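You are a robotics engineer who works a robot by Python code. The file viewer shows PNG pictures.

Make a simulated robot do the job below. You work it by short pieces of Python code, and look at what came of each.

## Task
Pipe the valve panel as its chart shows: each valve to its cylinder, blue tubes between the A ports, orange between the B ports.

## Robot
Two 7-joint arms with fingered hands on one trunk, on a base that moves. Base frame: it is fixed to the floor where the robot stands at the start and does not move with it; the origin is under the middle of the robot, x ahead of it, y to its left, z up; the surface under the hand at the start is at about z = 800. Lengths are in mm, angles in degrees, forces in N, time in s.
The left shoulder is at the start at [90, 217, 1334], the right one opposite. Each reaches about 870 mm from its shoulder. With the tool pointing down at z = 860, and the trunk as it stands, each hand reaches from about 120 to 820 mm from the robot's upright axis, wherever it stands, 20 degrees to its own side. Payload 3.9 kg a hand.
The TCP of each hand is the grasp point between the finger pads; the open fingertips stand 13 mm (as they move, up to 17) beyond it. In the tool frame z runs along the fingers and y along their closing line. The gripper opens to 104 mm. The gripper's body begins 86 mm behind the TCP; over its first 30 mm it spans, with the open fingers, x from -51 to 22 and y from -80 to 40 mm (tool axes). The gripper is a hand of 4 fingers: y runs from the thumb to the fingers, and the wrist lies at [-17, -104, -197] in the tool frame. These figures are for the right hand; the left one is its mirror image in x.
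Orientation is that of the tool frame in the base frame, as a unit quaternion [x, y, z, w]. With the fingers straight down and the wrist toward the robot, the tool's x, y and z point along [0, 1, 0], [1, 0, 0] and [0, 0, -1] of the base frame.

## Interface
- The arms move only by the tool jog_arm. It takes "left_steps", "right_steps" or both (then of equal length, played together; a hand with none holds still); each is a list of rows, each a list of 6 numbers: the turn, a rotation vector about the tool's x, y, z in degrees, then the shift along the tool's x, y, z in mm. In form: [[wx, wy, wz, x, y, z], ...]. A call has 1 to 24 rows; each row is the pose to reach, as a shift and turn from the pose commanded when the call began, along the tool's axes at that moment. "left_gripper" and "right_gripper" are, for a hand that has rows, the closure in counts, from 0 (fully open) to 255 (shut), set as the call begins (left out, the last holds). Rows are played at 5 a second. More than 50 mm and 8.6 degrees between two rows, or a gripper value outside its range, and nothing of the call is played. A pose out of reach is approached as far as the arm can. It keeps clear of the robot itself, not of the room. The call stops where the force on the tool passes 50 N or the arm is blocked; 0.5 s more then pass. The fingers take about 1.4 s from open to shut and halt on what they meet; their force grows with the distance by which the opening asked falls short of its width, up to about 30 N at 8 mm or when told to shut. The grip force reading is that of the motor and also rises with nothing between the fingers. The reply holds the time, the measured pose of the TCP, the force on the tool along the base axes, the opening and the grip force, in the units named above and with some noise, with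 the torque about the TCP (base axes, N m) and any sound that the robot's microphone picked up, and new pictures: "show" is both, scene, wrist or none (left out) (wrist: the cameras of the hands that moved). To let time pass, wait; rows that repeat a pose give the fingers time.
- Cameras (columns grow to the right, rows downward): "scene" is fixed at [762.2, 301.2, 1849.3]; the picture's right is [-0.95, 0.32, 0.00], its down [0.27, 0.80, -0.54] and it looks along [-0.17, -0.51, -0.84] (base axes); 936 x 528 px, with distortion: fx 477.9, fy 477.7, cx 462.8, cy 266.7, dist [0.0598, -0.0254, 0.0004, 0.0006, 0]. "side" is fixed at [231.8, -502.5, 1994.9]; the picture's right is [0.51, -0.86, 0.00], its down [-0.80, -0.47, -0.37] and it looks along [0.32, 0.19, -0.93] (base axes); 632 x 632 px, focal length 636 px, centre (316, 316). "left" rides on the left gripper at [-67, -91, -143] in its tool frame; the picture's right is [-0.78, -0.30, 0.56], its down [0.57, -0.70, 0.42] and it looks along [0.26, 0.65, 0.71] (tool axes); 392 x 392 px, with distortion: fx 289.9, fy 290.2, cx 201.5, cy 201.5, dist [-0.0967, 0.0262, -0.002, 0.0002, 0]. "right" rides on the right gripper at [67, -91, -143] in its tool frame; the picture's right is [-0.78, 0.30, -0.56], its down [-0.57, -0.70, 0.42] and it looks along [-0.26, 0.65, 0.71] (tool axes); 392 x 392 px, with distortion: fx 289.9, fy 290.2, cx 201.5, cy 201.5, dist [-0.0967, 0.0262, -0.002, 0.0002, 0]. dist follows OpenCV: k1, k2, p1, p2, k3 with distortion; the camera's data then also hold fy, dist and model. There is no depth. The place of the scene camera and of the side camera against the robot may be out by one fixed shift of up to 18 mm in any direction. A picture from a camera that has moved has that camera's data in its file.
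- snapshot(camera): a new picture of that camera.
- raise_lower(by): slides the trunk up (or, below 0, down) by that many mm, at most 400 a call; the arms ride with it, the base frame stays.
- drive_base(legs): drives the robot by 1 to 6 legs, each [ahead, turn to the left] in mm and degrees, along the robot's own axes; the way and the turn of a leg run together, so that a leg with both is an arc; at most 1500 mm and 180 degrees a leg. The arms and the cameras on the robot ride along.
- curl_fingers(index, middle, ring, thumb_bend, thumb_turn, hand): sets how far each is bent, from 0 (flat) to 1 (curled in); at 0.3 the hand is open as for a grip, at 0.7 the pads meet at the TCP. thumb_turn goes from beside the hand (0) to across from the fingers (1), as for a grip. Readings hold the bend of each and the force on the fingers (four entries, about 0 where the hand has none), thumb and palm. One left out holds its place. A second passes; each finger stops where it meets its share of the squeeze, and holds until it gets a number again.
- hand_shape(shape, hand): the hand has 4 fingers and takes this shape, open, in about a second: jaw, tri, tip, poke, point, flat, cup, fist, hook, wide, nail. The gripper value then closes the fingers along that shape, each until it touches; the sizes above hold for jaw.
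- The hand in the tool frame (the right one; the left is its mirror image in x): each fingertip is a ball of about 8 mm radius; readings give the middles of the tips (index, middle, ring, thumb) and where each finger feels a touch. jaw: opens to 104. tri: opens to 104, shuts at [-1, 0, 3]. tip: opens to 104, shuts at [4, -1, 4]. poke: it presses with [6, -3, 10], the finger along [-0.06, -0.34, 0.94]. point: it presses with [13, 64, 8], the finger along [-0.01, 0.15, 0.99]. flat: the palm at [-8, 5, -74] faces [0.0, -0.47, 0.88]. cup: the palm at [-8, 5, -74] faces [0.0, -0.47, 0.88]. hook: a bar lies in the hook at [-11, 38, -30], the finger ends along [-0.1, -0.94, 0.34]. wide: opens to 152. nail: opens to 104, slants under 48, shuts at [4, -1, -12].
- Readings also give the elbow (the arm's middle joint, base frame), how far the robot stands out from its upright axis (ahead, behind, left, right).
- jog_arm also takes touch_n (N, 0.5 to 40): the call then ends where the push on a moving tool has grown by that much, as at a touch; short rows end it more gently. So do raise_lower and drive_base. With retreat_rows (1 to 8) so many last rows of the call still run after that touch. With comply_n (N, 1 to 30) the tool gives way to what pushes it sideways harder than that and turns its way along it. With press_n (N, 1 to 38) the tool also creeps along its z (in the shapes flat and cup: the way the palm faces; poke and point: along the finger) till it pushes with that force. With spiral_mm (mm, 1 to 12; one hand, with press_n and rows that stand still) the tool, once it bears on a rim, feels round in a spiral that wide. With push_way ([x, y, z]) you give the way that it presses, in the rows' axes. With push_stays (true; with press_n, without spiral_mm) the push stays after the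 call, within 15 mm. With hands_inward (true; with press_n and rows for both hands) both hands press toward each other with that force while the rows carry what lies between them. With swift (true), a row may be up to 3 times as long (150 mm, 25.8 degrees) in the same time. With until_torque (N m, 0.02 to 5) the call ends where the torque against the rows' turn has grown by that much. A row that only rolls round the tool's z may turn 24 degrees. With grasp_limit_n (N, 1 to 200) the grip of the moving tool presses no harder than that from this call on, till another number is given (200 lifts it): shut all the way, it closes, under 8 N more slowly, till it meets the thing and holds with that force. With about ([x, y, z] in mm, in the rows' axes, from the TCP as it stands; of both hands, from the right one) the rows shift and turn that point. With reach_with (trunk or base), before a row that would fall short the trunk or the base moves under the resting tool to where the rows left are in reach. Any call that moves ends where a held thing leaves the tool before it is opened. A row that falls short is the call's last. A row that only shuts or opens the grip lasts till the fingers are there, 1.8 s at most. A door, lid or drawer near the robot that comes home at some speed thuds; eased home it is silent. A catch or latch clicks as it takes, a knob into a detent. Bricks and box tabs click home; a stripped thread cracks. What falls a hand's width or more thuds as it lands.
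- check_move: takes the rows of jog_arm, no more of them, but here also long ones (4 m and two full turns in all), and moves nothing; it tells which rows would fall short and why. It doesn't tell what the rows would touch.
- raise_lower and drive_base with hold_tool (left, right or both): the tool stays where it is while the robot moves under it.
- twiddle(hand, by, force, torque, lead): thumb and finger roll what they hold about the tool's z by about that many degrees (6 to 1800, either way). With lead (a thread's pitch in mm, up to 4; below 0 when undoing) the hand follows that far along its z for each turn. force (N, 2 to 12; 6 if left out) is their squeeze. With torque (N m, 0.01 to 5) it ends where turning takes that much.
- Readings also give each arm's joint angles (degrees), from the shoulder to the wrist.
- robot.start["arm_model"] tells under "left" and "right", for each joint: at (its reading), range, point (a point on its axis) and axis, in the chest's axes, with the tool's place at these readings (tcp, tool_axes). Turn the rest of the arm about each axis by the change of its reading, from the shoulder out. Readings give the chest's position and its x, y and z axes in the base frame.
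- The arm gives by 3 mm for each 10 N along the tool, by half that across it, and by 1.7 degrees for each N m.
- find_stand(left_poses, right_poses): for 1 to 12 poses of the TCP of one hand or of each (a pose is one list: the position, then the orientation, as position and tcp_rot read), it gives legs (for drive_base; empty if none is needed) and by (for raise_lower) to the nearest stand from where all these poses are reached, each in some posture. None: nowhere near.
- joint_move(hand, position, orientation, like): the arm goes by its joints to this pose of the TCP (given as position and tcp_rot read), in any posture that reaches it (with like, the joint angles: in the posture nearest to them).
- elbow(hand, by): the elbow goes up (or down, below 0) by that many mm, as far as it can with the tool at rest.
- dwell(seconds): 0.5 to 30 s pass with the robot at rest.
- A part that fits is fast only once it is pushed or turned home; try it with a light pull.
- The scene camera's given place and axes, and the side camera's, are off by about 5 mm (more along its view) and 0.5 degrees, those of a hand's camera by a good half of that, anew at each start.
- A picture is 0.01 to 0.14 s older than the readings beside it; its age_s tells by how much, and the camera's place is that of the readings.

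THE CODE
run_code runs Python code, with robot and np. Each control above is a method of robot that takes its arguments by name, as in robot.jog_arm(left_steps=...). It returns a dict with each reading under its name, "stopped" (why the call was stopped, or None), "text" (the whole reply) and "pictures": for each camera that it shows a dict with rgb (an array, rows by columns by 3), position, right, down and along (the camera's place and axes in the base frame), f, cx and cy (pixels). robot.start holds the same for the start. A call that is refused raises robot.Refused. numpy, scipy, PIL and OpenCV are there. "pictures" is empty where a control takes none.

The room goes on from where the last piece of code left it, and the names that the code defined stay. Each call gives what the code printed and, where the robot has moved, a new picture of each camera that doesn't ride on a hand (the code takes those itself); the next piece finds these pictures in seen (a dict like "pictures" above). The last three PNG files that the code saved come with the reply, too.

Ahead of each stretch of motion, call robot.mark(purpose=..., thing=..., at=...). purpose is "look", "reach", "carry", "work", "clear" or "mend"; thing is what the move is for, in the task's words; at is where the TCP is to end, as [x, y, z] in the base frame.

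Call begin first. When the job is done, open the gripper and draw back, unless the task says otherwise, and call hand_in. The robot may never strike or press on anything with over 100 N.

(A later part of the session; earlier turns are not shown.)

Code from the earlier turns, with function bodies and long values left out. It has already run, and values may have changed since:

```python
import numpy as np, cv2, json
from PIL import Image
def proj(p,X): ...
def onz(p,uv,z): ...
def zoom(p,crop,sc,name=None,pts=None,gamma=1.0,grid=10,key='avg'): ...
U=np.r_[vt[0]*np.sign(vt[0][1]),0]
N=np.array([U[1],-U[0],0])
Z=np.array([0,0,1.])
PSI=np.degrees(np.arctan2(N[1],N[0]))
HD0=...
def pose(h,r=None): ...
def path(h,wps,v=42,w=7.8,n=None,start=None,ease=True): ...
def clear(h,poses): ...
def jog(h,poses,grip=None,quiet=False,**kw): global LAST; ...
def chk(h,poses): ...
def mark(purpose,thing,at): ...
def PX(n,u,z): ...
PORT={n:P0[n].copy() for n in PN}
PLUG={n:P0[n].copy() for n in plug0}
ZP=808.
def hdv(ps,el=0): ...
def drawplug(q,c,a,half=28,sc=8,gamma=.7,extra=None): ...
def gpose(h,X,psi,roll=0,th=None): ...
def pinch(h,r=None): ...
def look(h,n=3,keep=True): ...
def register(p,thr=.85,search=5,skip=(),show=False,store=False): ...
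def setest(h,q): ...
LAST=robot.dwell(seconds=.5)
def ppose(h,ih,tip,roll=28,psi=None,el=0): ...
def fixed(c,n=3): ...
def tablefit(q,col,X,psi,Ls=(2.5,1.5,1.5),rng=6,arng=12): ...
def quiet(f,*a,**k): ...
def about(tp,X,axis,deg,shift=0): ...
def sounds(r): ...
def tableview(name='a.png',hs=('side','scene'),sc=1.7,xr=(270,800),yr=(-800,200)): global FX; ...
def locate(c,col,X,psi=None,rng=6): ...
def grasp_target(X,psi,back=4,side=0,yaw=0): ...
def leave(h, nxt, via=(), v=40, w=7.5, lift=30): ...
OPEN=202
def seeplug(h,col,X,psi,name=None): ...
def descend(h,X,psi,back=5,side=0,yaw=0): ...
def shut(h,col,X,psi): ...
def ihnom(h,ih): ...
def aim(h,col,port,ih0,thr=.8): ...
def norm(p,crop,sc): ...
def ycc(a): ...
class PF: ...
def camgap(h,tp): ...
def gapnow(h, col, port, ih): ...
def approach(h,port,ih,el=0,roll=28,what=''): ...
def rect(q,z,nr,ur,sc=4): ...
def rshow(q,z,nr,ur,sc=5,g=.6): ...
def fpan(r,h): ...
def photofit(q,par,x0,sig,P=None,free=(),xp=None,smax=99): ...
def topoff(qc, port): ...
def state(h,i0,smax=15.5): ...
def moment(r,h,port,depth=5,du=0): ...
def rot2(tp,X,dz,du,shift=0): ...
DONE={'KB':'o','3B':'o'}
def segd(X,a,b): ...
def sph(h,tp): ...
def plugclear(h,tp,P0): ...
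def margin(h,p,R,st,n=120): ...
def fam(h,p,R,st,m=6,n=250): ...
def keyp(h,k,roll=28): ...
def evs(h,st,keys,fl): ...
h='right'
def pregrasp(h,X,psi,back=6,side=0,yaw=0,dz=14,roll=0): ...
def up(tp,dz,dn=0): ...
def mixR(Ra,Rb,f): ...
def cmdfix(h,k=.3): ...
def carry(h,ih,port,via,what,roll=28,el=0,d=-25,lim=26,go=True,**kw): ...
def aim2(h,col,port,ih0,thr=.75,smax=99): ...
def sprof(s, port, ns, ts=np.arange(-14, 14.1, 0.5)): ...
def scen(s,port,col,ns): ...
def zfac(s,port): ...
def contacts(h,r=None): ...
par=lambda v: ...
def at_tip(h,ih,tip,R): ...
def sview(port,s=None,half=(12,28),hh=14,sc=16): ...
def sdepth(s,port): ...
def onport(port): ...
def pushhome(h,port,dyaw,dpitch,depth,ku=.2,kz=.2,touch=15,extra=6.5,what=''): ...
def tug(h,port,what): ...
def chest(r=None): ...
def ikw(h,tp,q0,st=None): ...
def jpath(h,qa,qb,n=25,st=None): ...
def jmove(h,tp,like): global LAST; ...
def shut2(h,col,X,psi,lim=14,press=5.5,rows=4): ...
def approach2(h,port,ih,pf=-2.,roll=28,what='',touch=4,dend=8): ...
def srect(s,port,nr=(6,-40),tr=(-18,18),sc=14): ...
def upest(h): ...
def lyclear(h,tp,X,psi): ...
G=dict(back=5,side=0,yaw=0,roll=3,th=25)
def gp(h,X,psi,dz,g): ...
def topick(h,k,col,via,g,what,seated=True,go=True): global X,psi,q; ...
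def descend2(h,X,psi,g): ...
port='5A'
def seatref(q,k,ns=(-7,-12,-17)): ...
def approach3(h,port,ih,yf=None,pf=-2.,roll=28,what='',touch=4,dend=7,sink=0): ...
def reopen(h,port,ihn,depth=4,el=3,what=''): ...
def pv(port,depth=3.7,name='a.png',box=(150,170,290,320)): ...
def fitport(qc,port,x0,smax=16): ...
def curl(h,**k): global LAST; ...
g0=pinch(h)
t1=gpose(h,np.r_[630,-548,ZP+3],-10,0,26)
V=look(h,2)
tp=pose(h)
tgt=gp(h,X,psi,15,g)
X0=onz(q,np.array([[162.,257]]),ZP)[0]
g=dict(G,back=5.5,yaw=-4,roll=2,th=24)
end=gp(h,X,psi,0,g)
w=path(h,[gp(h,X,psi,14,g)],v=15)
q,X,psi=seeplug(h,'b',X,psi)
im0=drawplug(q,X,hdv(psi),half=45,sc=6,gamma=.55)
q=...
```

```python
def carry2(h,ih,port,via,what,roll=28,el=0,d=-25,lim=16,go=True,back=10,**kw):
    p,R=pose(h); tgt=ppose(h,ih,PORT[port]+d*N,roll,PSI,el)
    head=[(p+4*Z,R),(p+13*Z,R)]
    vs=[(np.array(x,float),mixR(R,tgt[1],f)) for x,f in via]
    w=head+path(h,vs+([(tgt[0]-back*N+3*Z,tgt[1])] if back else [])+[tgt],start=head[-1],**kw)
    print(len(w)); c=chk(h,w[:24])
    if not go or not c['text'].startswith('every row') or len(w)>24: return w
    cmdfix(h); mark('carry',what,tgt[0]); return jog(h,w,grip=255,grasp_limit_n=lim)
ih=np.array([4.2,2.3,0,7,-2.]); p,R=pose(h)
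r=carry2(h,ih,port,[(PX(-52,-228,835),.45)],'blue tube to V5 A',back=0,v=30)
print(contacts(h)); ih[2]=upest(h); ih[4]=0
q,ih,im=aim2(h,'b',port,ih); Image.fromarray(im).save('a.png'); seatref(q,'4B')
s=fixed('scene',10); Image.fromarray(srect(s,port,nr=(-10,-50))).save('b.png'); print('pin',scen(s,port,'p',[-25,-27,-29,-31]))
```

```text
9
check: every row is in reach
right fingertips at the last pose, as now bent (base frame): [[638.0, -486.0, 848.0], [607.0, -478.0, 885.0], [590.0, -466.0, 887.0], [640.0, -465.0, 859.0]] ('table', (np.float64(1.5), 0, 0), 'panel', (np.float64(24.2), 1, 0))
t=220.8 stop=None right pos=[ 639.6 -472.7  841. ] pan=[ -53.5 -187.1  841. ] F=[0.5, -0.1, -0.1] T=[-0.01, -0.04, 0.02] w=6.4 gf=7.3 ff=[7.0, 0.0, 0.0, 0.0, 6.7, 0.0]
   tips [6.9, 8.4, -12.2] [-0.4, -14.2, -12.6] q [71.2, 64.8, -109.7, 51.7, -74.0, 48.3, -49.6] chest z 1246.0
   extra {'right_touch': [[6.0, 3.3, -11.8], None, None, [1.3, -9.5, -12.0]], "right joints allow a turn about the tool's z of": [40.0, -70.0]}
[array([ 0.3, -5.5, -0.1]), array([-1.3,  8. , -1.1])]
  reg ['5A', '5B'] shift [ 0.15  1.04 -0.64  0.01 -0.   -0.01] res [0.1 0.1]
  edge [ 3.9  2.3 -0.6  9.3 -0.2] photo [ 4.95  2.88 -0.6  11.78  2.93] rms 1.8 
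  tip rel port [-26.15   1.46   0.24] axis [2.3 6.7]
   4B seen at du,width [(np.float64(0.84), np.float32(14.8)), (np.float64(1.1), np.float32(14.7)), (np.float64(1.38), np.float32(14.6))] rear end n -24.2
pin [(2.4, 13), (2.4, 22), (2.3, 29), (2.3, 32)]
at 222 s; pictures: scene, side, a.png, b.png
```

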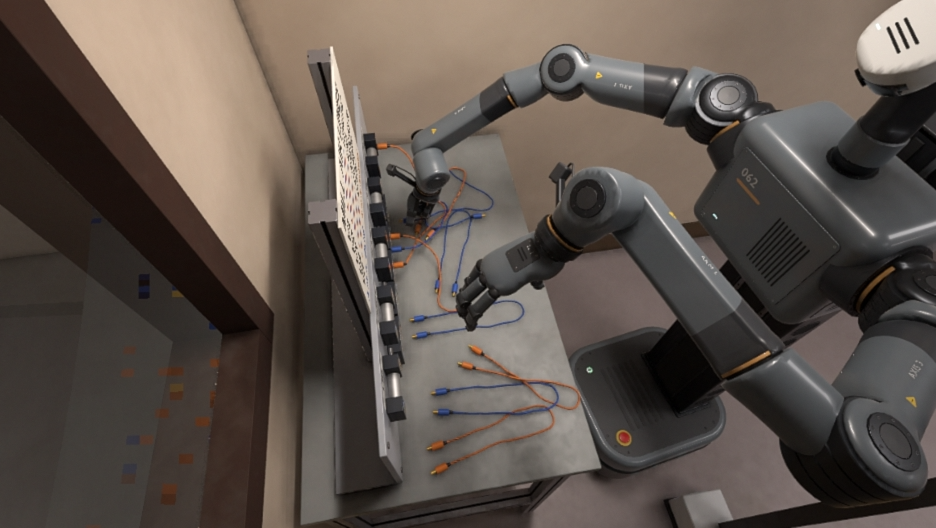

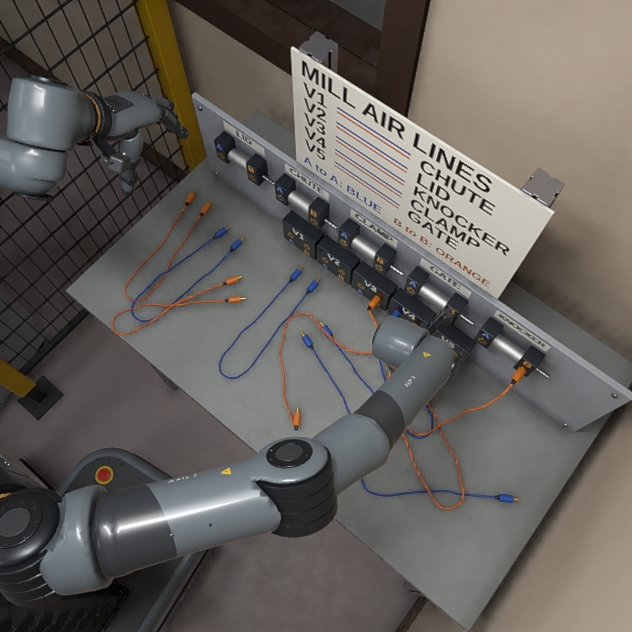

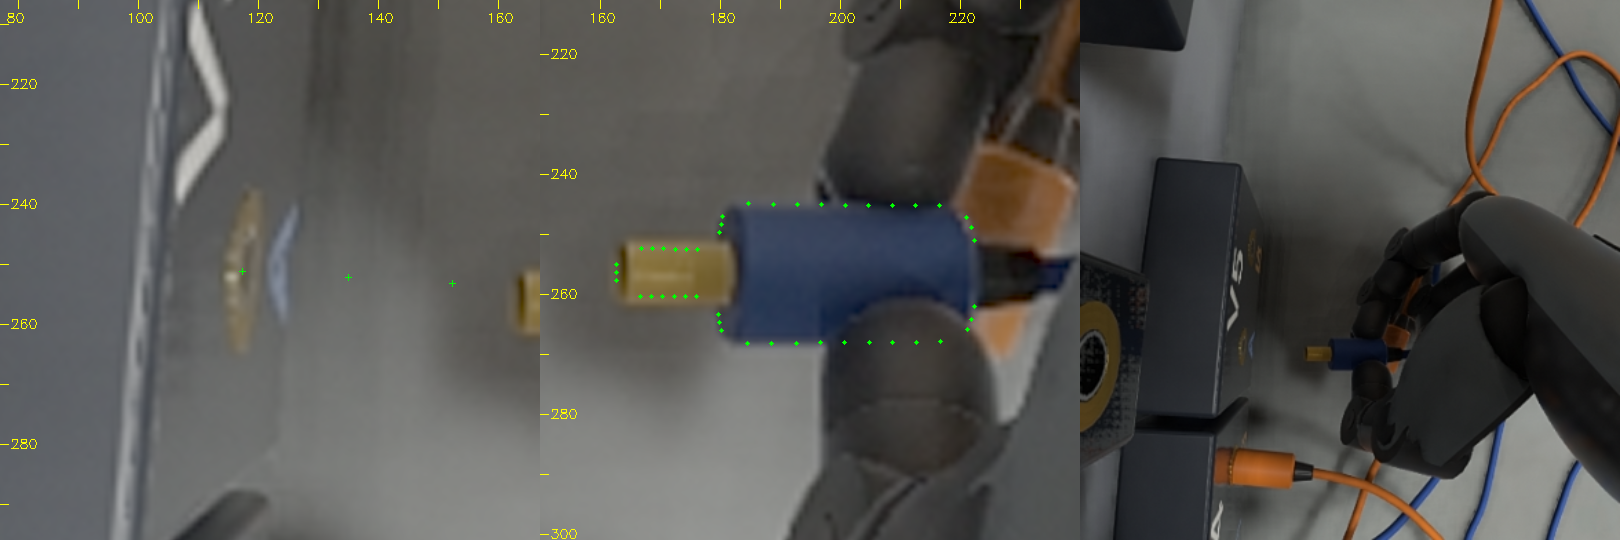

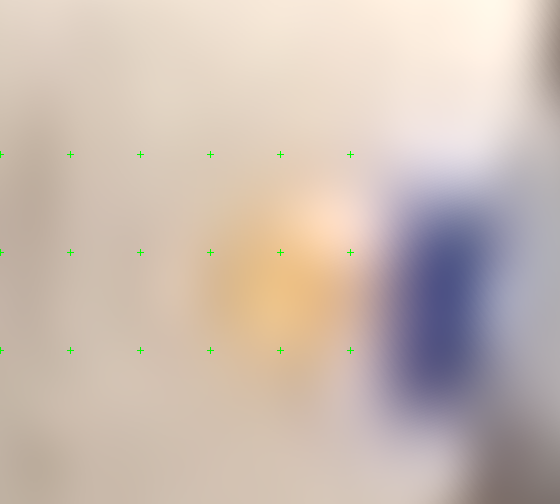

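```python
LAST[h+'_position']=LAST[h+'_position']-.2*U-.5*Z
r,ihf=approach3(h,port,ih,yf=11,pf=-4,what='blue tube plug into V5 A',touch=5,sink=.3,dend=8.4); moment(r,h,port); print(contacts(h))
ihf[2]=.7*upest(h); x,im=state(h,ihf); Image.fromarray(im).save('a.png')
s=fixed('scene',10); Image.fromarray(srect(s,port)).save('b.png')
```

```text
last row 16.5 at home ('cam n max', np.float64(18.8), 'z', np.float64(1025.0), np.float64(1056.0), 'u', np.float64(-195.0)) ('table', (np.float64(35.6), 0, 1), 'panel', (np.float64(0.8), 0, 5))
t=224.9 stop=stopped in row 12 (right hand): the force on the tool changed by as much as was asked; the commanded pose now lies on the row's line, as far along as the tool got right pos=[ 671.6 -476.   844.8] pan=[ -21.4 -185.5  844.8] F=[-1.7, -1.5, -1.3] T=[0.06, -0.01, -0.05] w=5.3 gf=16.0 ff=[15.8, 0.0, 0.0, 0.1, 13.0, 0.1]
   tips [7.9, 7.5, -12.5] [-0.6, -12.9, -13.9] q [69.5, 57.0, -107.4, 38.0, -69.7, 53.0, -51.1] chest z 1246.0
   extra {'right_touch': [[5.5, 3.5, -10.7], None, None, [1.4, -7.2, -12.8]], "right joints allow a turn about the tool's z of": [20.0, -70.0], 'stopped in row 12 (right hand)': "the force on the tool changed by as much as was asked; the commanded pose now lies on the row's line, as far along as the tool got"}
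   F n,u,z [-1.5 -1.7 -1.3] moment about tip n,u,z [ 38. -20.   1.] []
[array([ 0.3, -5.6, -1.3]), array([-2. ,  5.8, -0.5])]
   fit [ 4.53  5.05 -0.63 12.34 -3.03] 0.6 axis [0.4 1.5] [[5.2 2.4 2.3]] 13.4
at 225 s; pictures: scene, side, a.png, b.png
```

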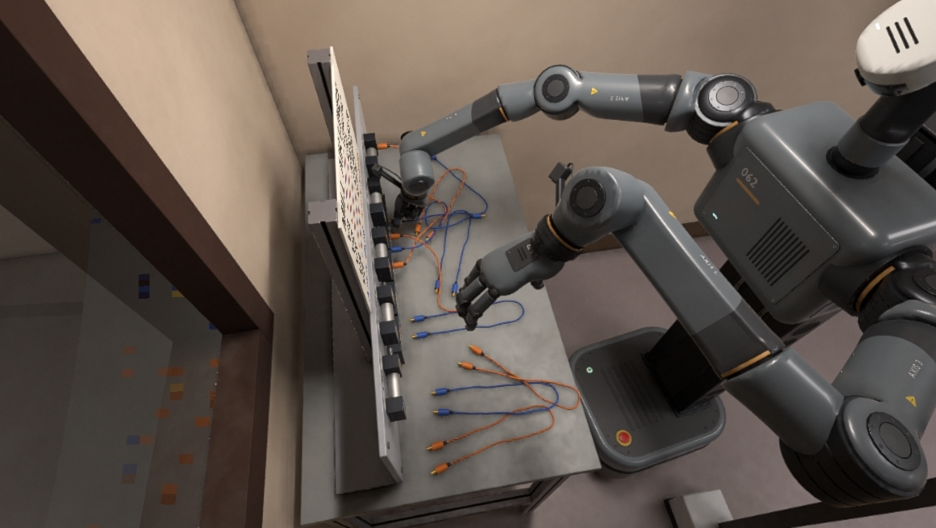

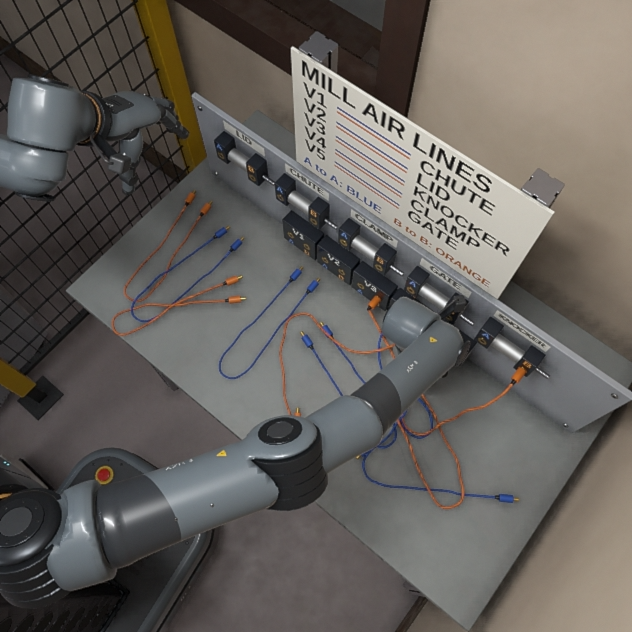

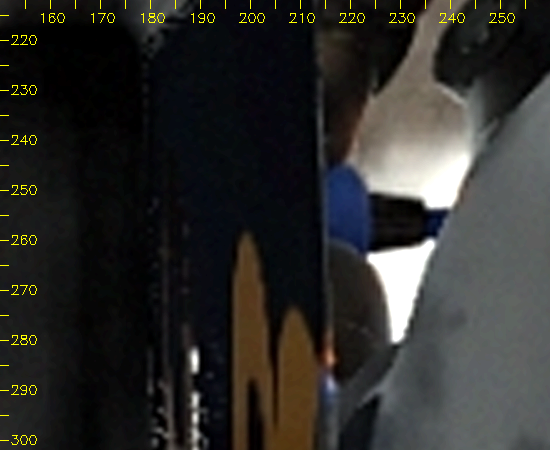

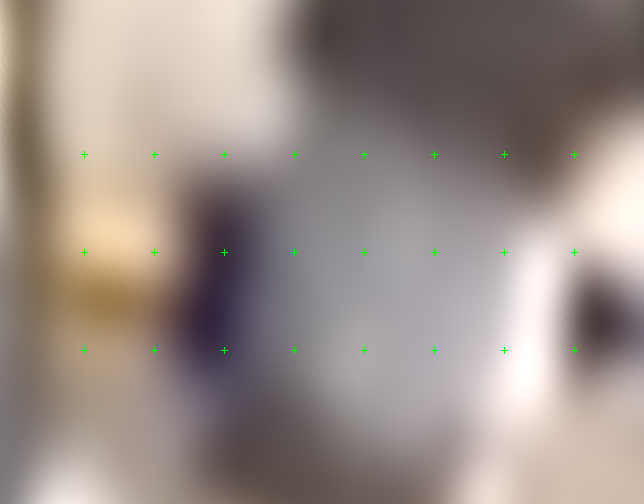

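```python
def load(h,port,ss,ku=.35,kz=.15,dy=-2,dp=0,grip=None,touch=None,lim=28,s0=0,smax=8):
    sg=1 if h=='right' else -1
    tp=pose(h); g_=pinch(h); S=max(min(ss[-1],smax),1e-6)
    w=[rot2(tp,g_,sg*dy*min(1,s_/S),dp*min(1,s_/S),s_*N+min(s_,smax)*(sg*ku*U+kz*Z)) for s_ in ss]
    kw={}
    if grip: kw.update(grip=255,grasp_limit_n=lim)
    if touch: kw['touch_n']=touch
    r=jog(h,w,**kw); F,M=moment(r,h,port,depth=3); print('  ',contacts(h),camgap(h,pose(h))[1]); return r,F,M
mark('work','blue tube plug into V5 A',pose(h)[0]+6.5*N)
r,F,M=load(h,port,[.2,.6,1.5,2.8,4,5.2,5.2],grip=True)
s=fixed('scene',10); Image.fromarray(srect(s,port)).save('b.png')
```

```text
t=226.5 stop=None right pos=[ 673.2 -476.6  843.4] pan=[ -19.7 -185.9  843.4] F=[-8.1, -1.8, -2.4] T=[0.03, 0.0, -0.13] w=4.5 gf=28.0 ff=[27.7, 0.0, 0.0, 0.0, 23.2, 0.1]
   tips [7.8, 9.0, -11.8] [-3.3, -10.7, -14.2] q [69.2, 55.5, -107.3, 35.6, -69.1, 54.0, -50.1] chest z 1245.2
   extra {'right_touch': [[5.8, 5.4, -10.6], None, None, [0.3, -5.7, -12.6]], "right joints allow a turn about the tool's z of": [10.0, -80.0]}
   F n,u,z [-7.7 -3.  -2.4] moment about tip n,u,z [-14.  43. -38.] []
   [array([ 0.2, -7.5, -1.4]), array([-3.2,  4.5, -1.2])] 15.4
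at 226 s; pictures: scene, side, b.png
```

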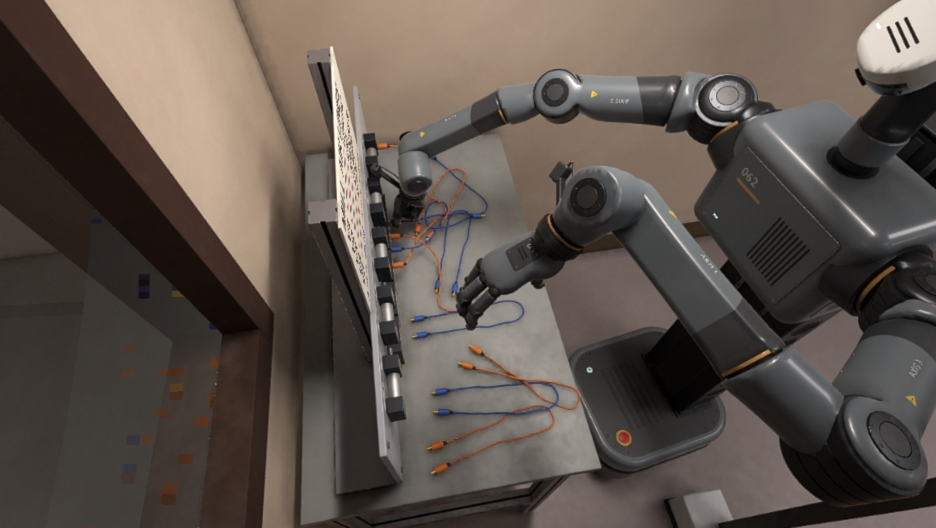

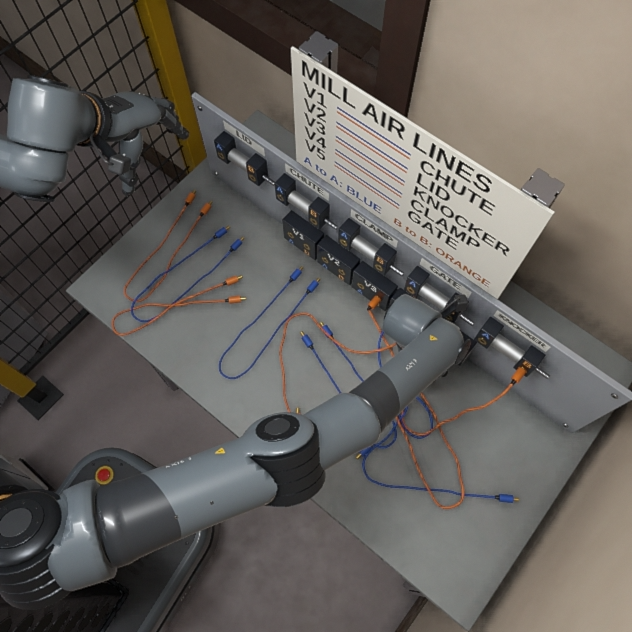

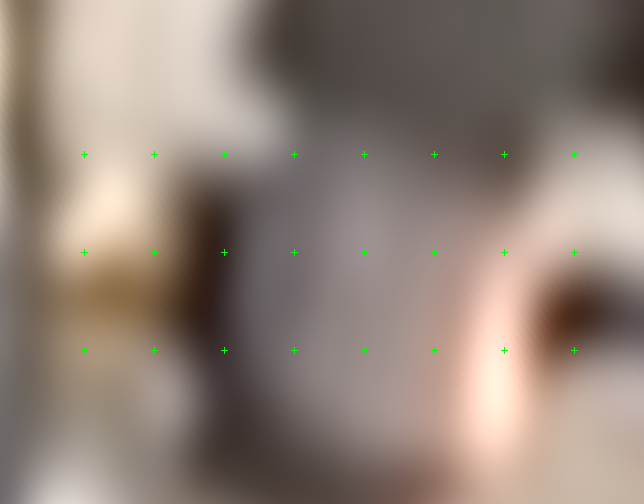

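```python
tp=pose(h); g_=pinch(h)
rows=[(0,.8,.8),(.4,1.5,1.4),(1.5,2.1,1.8),(2.7,2.6,2.1),(3.9,3.,2.4),(5.1,3.2,2.5),(5.1,3.2,2.5)]
w=[rot2(tp,g_,-1.5*min(1,(i+1)/4),0,n_*N+u_*U+z_*Z) for i,(n_,u_,z_) in enumerate(rows)]
r=jog(h,w); F,M=moment(r,h,port,depth=3); print(contacts(h),camgap(h,pose(h))[1])
s=fixed('scene',10); Image.fromarray(srect(s,port)).save('b.png')
```

```text
t=227.9 stop=None right pos=[ 677.2 -477.1  845.3] pan=[ -15.7 -185.8  845.3] F=[-12.8, -3.8, -5.2] T=[0.1, -0.03, -0.14] w=4.1 gf=28.1 ff=[31.1, 0.0, 0.1, 0.1, 23.7, 0.0]
   tips [7.8, 9.0, -11.8] [-3.4, -10.4, -13.6] q [69.2, 53.7, -107.2, 32.8, -68.7, 55.7, -49.4] chest z 1244.3
   extra {'right_touch': [[6.1, 5.9, -10.5], None, None, [-1.7, -6.0, -12.3]], "right joints allow a turn about the tool's z of": [10.0, -80.0]}
   F n,u,z [-12.1  -5.7  -5.2] moment about tip n,u,z [29. 10.  5.] []
[array([ 0.4, -8.1, -1.4]), array([-4.8,  5.2, -2.3])] 20.3
at 228 s; pictures: scene, side, b.png
```

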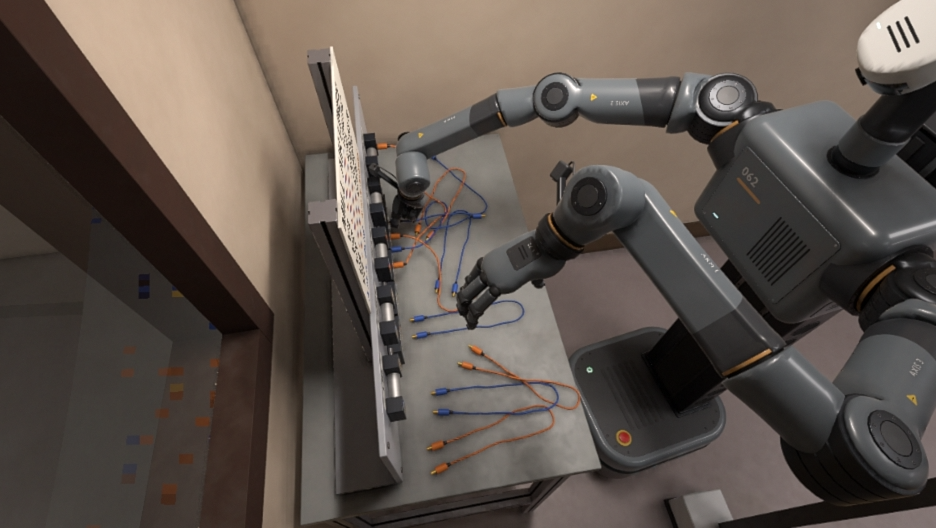

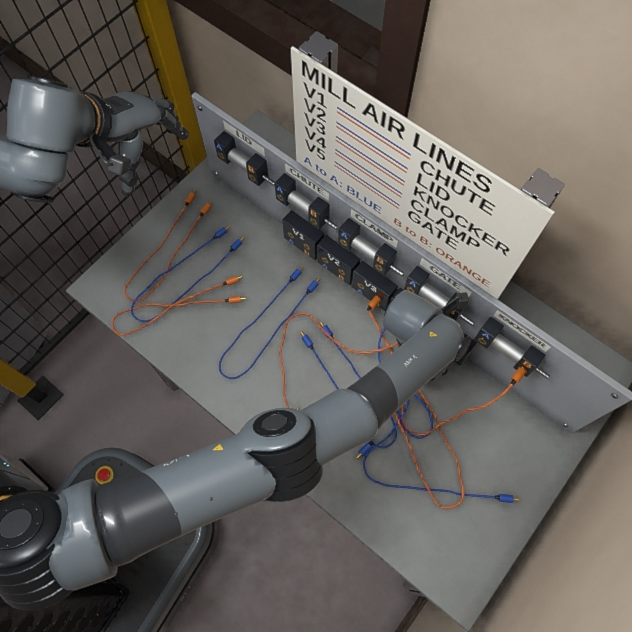

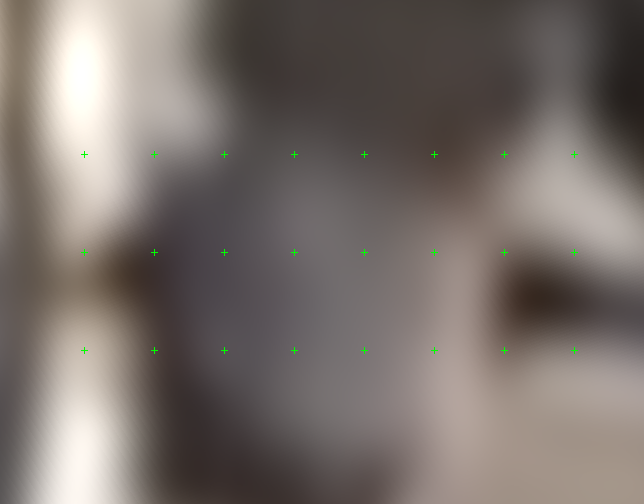

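```python
p,R=pose(h)
w=[(p+s_*(N+.1*U+.05*Z),R) for s_ in (1.3,2.6,3.9,5.2,6.4)]
r=jog(h,w,touch_n=7); F,M=moment(r,h,port,depth=8); print(contacts(h),camgap(h,pose(h))[1])
s=fixed('scene',10); Image.fromarray(srect(s,port)).save('b.png')
```

```text
t=229.3 stop=None right pos=[ 682.3 -478.5  845. ] pan=[ -10.4 -186.4  845. ] F=[-15.2, -6.1, -5.0] T=[0.07, -0.11, -0.14] w=4.1 gf=27.9 ff=[32.2, 0.0, 0.0, 0.0, 23.8, 0.0]
   tips [7.7, 9.1, -11.5] [-4.1, -9.7, -14.8] q [68.6, 51.7, -106.6, 29.1, -67.8, 56.5, -51.1] chest z 1244.7
   extra {'right_touch': [[6.1, 5.5, -10.7], None, None, [-0.5, -5.0, -13.5]], "right joints allow a turn about the tool's z of": [10.0, -80.0], 'heard': 'snap'}
   F n,u,z [-14.1  -8.3  -5. ] moment about tip n,u,z [-14. -44.  51.] ['heard: snap']
[array([ 0.4, -7.7, -1.2]), array([-4.5,  4. , -0.7])] 25.6
at 229 s; pictures: scene, side, b.png
```

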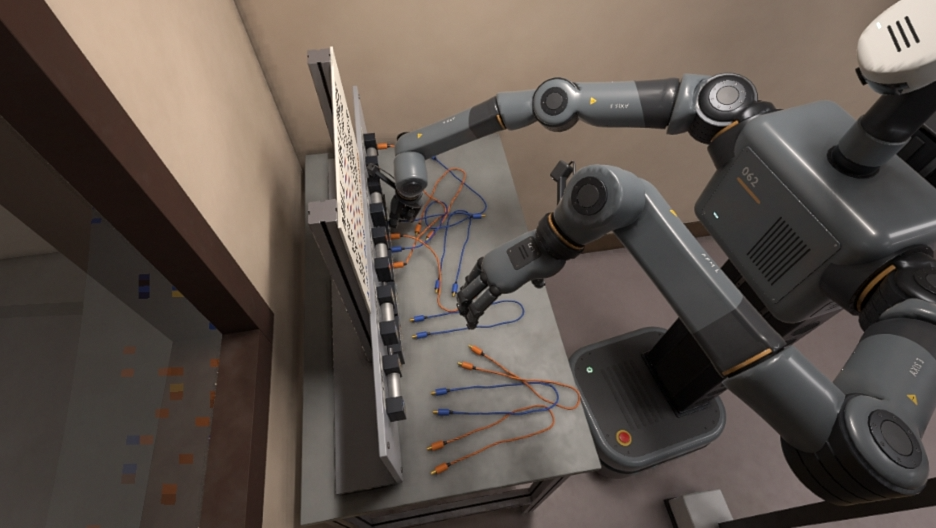

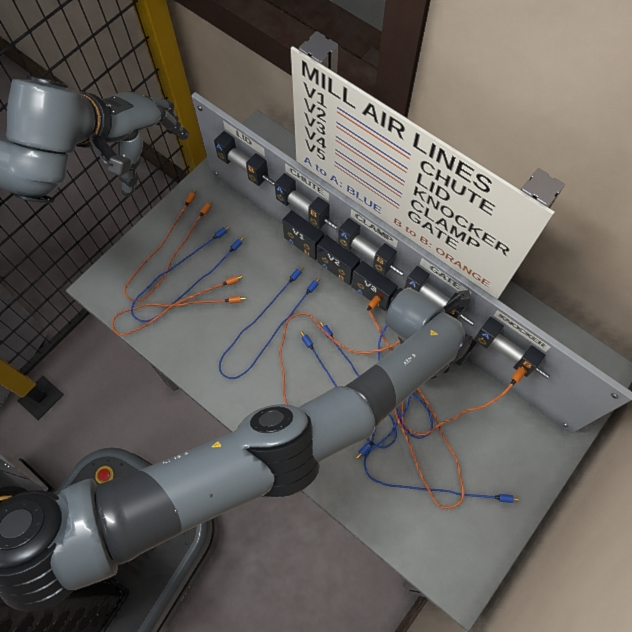

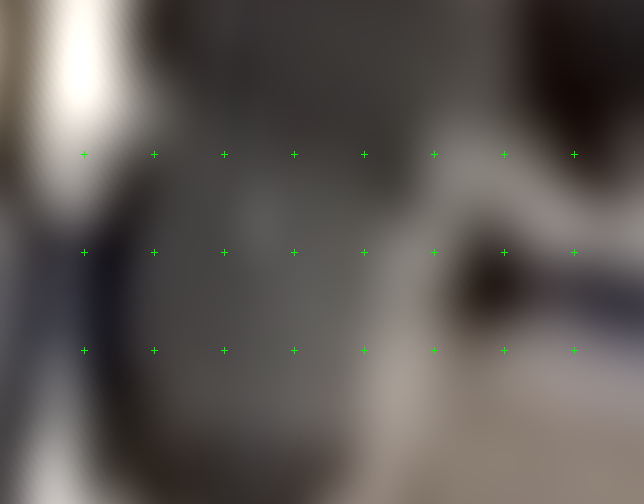

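```python
F=tug(h,port,'the blue tube at V5 A'); DONE['5A']='b'
p,R=pose(h); tgt=gpose(h,PX(-92,-205,885),25,12,25)
w=leave(h,[tgt],lift=26); c=chk(h,w); cmdfix(h)
mark('reach','orange tube plug for V5 B',gpose(h,np.array([620,-474,ZP]),55)[0])
r=jog(h,w,grip=OPEN)
V=look(h,3); q=register(V,thr=.8); setest(h,q)
Image.fromarray(zoom(q,(0,0,392,392),3,gamma=.55)).save('a.png')
s=fixed('scene',6); Image.fromarray(zoom(s,(370,140,500,300),6,gamma=.6)).save('b.png')
```

```text
pull [ 2.  -3.9 -2.1] [] [array([-0. , -7.8, -0.7]), array([-4.3,  3.7, -1. ])]
check: every row is in reach
right fingertips at the last pose, as now bent (base frame): [[603.0, -489.0, 884.0], [569.0, -496.0, 921.0], [549.0, -497.0, 921.0], [587.0, -474.0, 887.0]] ('table', (np.float64(37.9), 0, 1), 'panel', (np.float64(-6.5), 0, 5))
t=233.5 stop=None right pos=[ 597.7 -478.7  872.6] pan=[ -94.  -199.4  872.6] F=[-0.6, 0.8, 0.3] T=[0.02, 0.01, 0.0] w=23.2 gf=0.1 ff=[0.1, 0.0, 0.0, 0.1, 0.0, 0.0]
   tips [8.2, 16.8, -11.8] [-0.3, -20.0, -12.8] q [77.7, 80.8, -113.8, 75.4, -98.2, 33.9, -69.2] chest z 1245.6
   extra {"right joints allow a turn about the tool's z of": [80.0, -130.0]}
  reg ['GB', '5B'] shift [ 0.1  -0.13 -1.01  0.   -0.01  0.  ] res [0. 0.]
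at 233 s; pictures: scene, side, a.png, b.png
```

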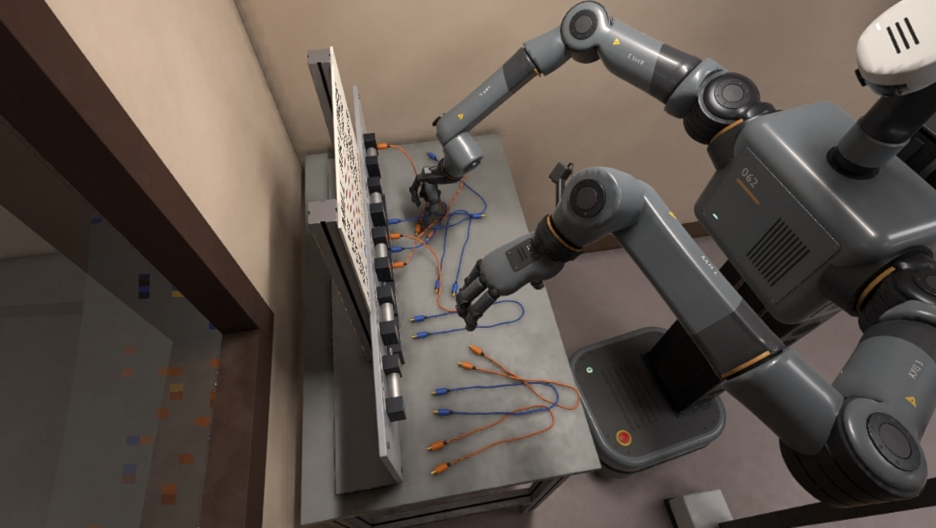

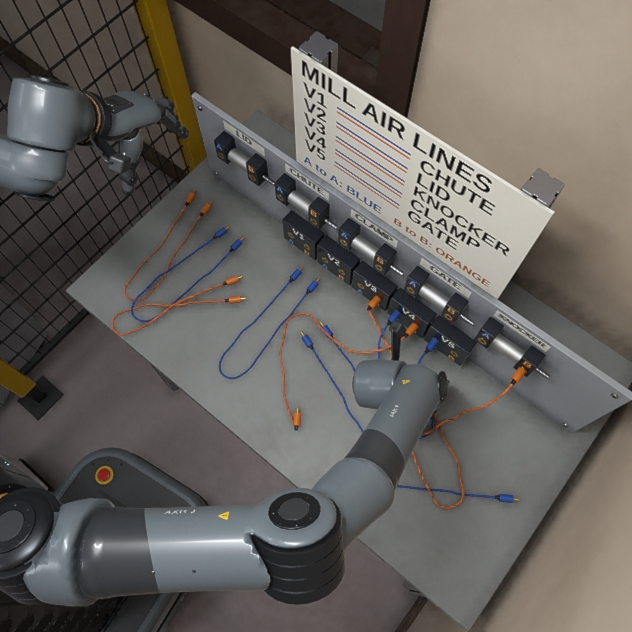

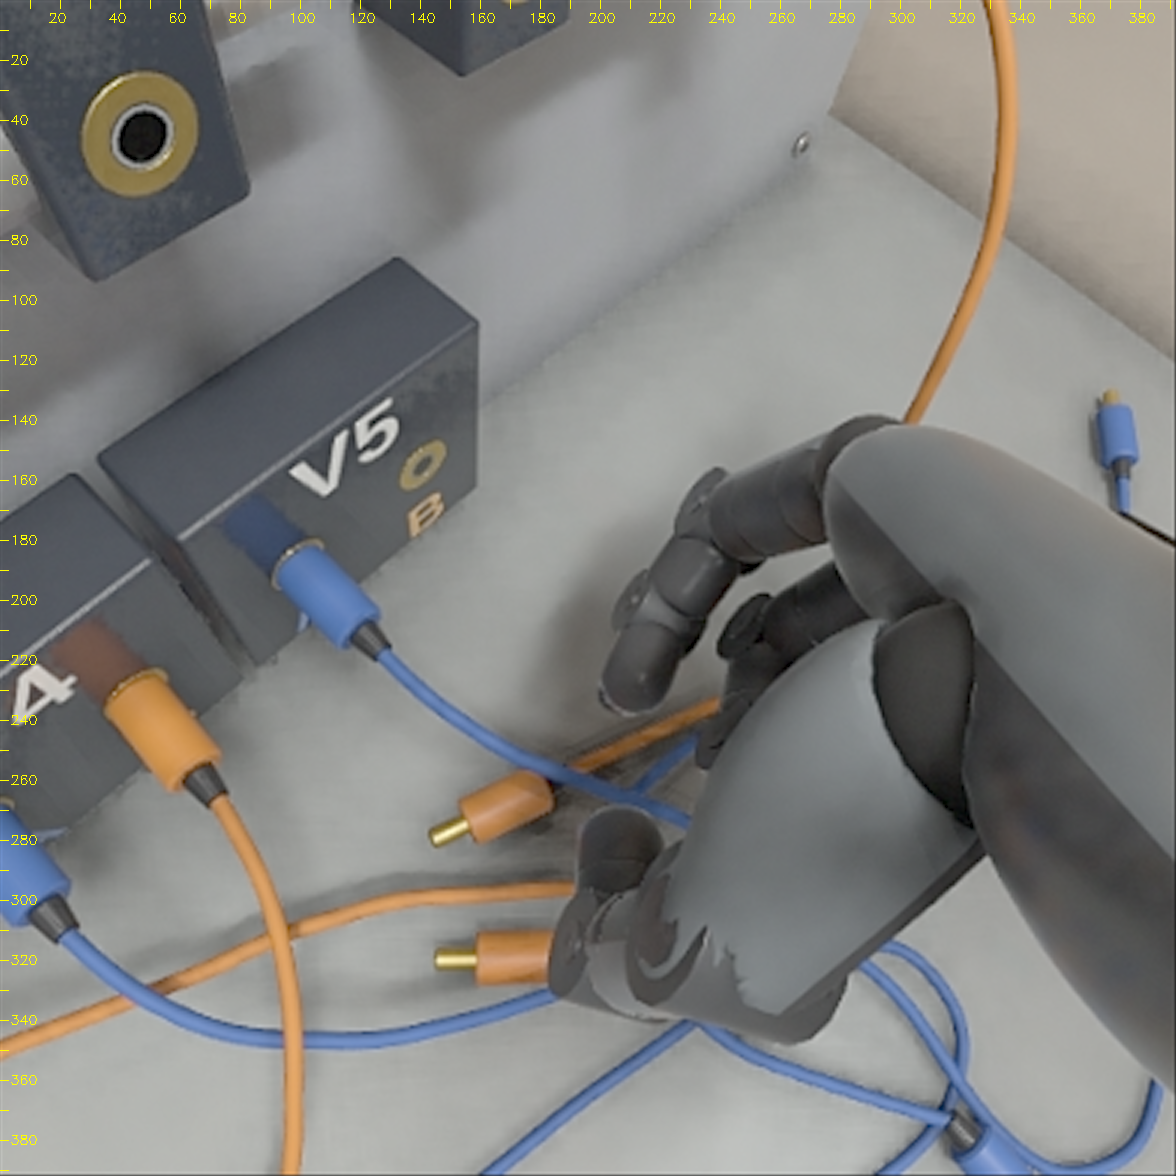

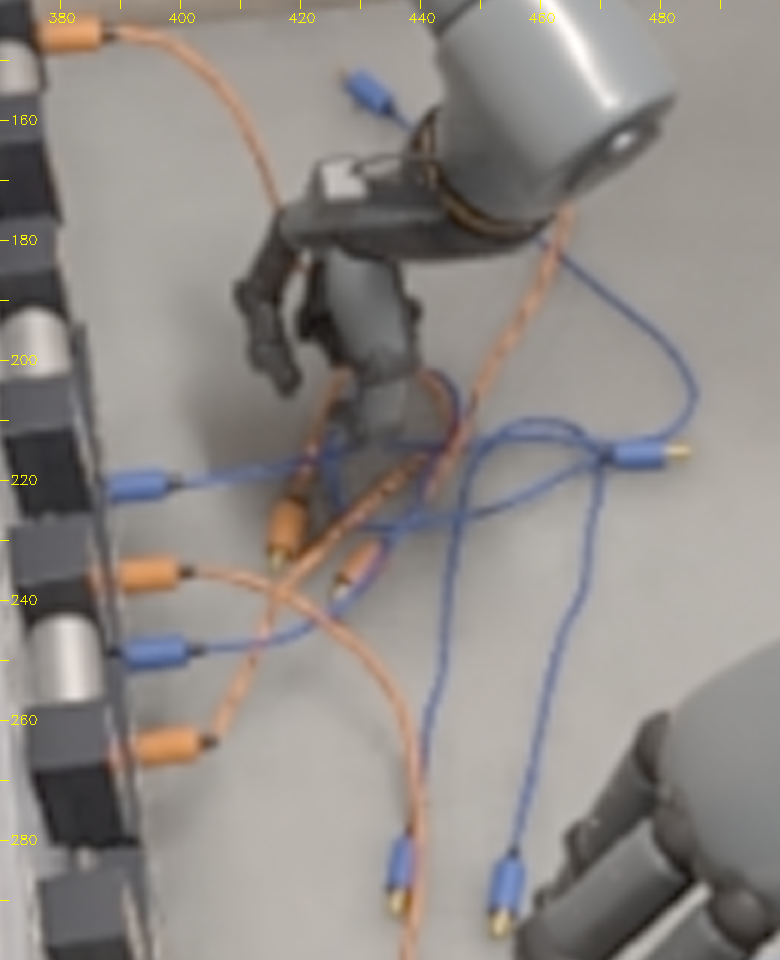

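```python
def tri_curve(qa,pa,qb,curve):
    # points pa of view qa, a polyline in view qb -> 3-D points
    cv=np.array(curve,float); t=np.linspace(0,len(cv)-1,300); cv=np.c_[np.interp(t,np.arange(len(cv)),cv[:,0]),np.interp(t,np.arange(len(cv)),cv[:,1])]
    out=[]
    for u in pa:
        zs=np.arange(802,870,.5); P=np.array([onz(qa,np.array([u],float),z)[0] for z in zs]); uv=proj(qb,P)
        d=np.linalg.norm(uv[:,None]-cv[None],axis=2).min(1); out.append(np.r_[P[d.argmin()],d.min()])
    return np.array(out)
def inplug(P,X,psi): return np.c_[(P[:,:3]-X)@hdv(psi),(P[:,:3]-X)@hdv(psi+90),P[:,2]-ZP].round(0)
X,psi=tablefit(q,'o',onz(q,np.array([[168.,269]]),ZP)[0],57,rng=4.5,arng=12); PLUG['O5a']=X; HD0['O5a']=psi
Xb,pb=tablefit(q,'o',onz(q,np.array([[175.,319]]),ZP)[0],35,rng=4.5,arng=18); PLUG['O5b']=Xb; HD0['O5b']=pb; print('O5b in frame',inplug(Xb[None],X,psi))
bl=tri_curve(q,[(130,218),(145,234),(160,246),(175,254),(190,260),(210,267),(226,273)],s,[(399,221),(410,219),(420,217),(428,215),(436,214.3),(444,214.3)])
print(inplug(bl,X,psi),bl[:,3].round(1))
og=tri_curve(q,[(100,310),(120,304),(140,299),(160,297),(188,296)],s,[(409,257),(413,247),(417,238.5),(422,232.5),(430,224.5),(437,218.5),(444,214)])
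print(inplug(og,X,psi),og[:,3].round(1))
```

```text
plug [ 619.52 -472.61   60.59] pan [ -73. -190.] [35]
  plug [ 592.48 -441.5    34.59] pan [-105. -163.] [30]
O5b in frame [[14. 39.  0.]]
[[ 15. -39.  42.]
 [ 10. -22.  45.]
 [  4.  -9.  44.]
 [ -4.  -0.  41.]
 [-13.   7.  34.]
 [-26.  17.  26.]
 [-37.  26.  18.]] [0.1 0.1 0.  0.1 0.  0.  0. ]
[[60. 10. 20.]
 [46. 12. 19.]
 [31. 14. 13.]
 [17. 19. 11.]
 [-3. 28. 10.]] [0.  0.  0.  0.1 0.1]
at 233 s; pictures: none, as the robot has not moved
```

```python
g=dict(G,back=6.5,yaw=-9,roll=4,th=24)
def pfp(h,X,psi,al,lf,dz,g): return gpose(h,X+al*hdv(psi)+lf*hdv(psi+90)+dz*Z,psi+g['yaw'],g['roll'],g['th'])
end=gp(h,X,psi,0,g); print(lyclear(h,end,Xb,pb),plugclear(h,end,PORT['5A']),plugclear(h,end,PORT['KB']))
tp=pose(h); a1=pfp(h,X,psi,-48,-36,62,g)
wps=[(a1[0],mixR(tp[1],a1[1],.7)),pfp(h,X,psi,-48,-36,16,g),pfp(h,X,psi,-38,-10,11,g),pfp(h,X,psi,-24,1,10,g),pfp(h,X,psi,-6.5,1.5,9,g)]
w=path(h,wps,v=16); print(len(w)); c=chk(h,w+[end]); print(min(plugclear(h,t,PORT['5A']) for t in w),min(lyclear(h,t,X,psi) for t in w),min(lyclear(h,t,Xb,pb) for t in w))
if c['text'].startswith('every'):
    mark('reach','orange tube plug for V5 B',end[0])
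    r=jog(h,w,touch_n=8)
    q,X,psi=seeplug(h,'o',X,psi); print('pinch off',(pinch(h)-grasp_target(X,psi,g['back'])[0]).round(1))
    Image.fromarray(zoom(q,(60,100,340,392),4,gamma=.55)).save('a.png')
    s=fixed('scene',6); Image.fromarray(zoom(s,(370,170,480,270),7,gamma=.6)).save('b.png')
```

```text
(1.4, 5) (np.float64(36.3), 2) (np.float64(123.0), 13)
13
check: every row is in reach
right fingertips at the last pose, as now bent (base frame): [[632.0, -491.0, 808.0], [597.0, -498.0, 834.0], [578.0, -508.0, 835.0], [601.0, -468.0, 810.0]] ('table', (np.float64(-2.1), 13, 0), 'panel', (np.float64(25.9), 7, 1))
(np.float64(32.8), 2) (4.2, 0) (9.6, 5)
t=240.9 stop=None right pos=[ 614.6 -479.9  803.4] pan=[ -77.1 -198.1  803.4] F=[-0.5, -0.4, -0.1] T=[0.01, -0.04, 0.01] w=23.0 gf=0.0 ff=[0.1, 0.1, 0.0, 0.1, 0.0, 0.1]
   tips [8.2, 16.8, -11.8] [-0.3, -20.0, -12.8] q [65.8, 72.0, -114.6, 61.7, -82.4, 10.2, -107.4] chest z 1246.7
   extra {"right joints allow a turn about the tool's z of": [80.0, 0.0]}
  reg ['5B'] shift [ 1.34  0.38  0.04  0.   -0.    0.01] res [0.]
  plug [ 619.86 -472.63   61.23] pan [ -73. -190.] [34]
pinch off [-0.9 -0.3  8.8]
at 241 s; pictures: scene, side, a.png, b.png
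```

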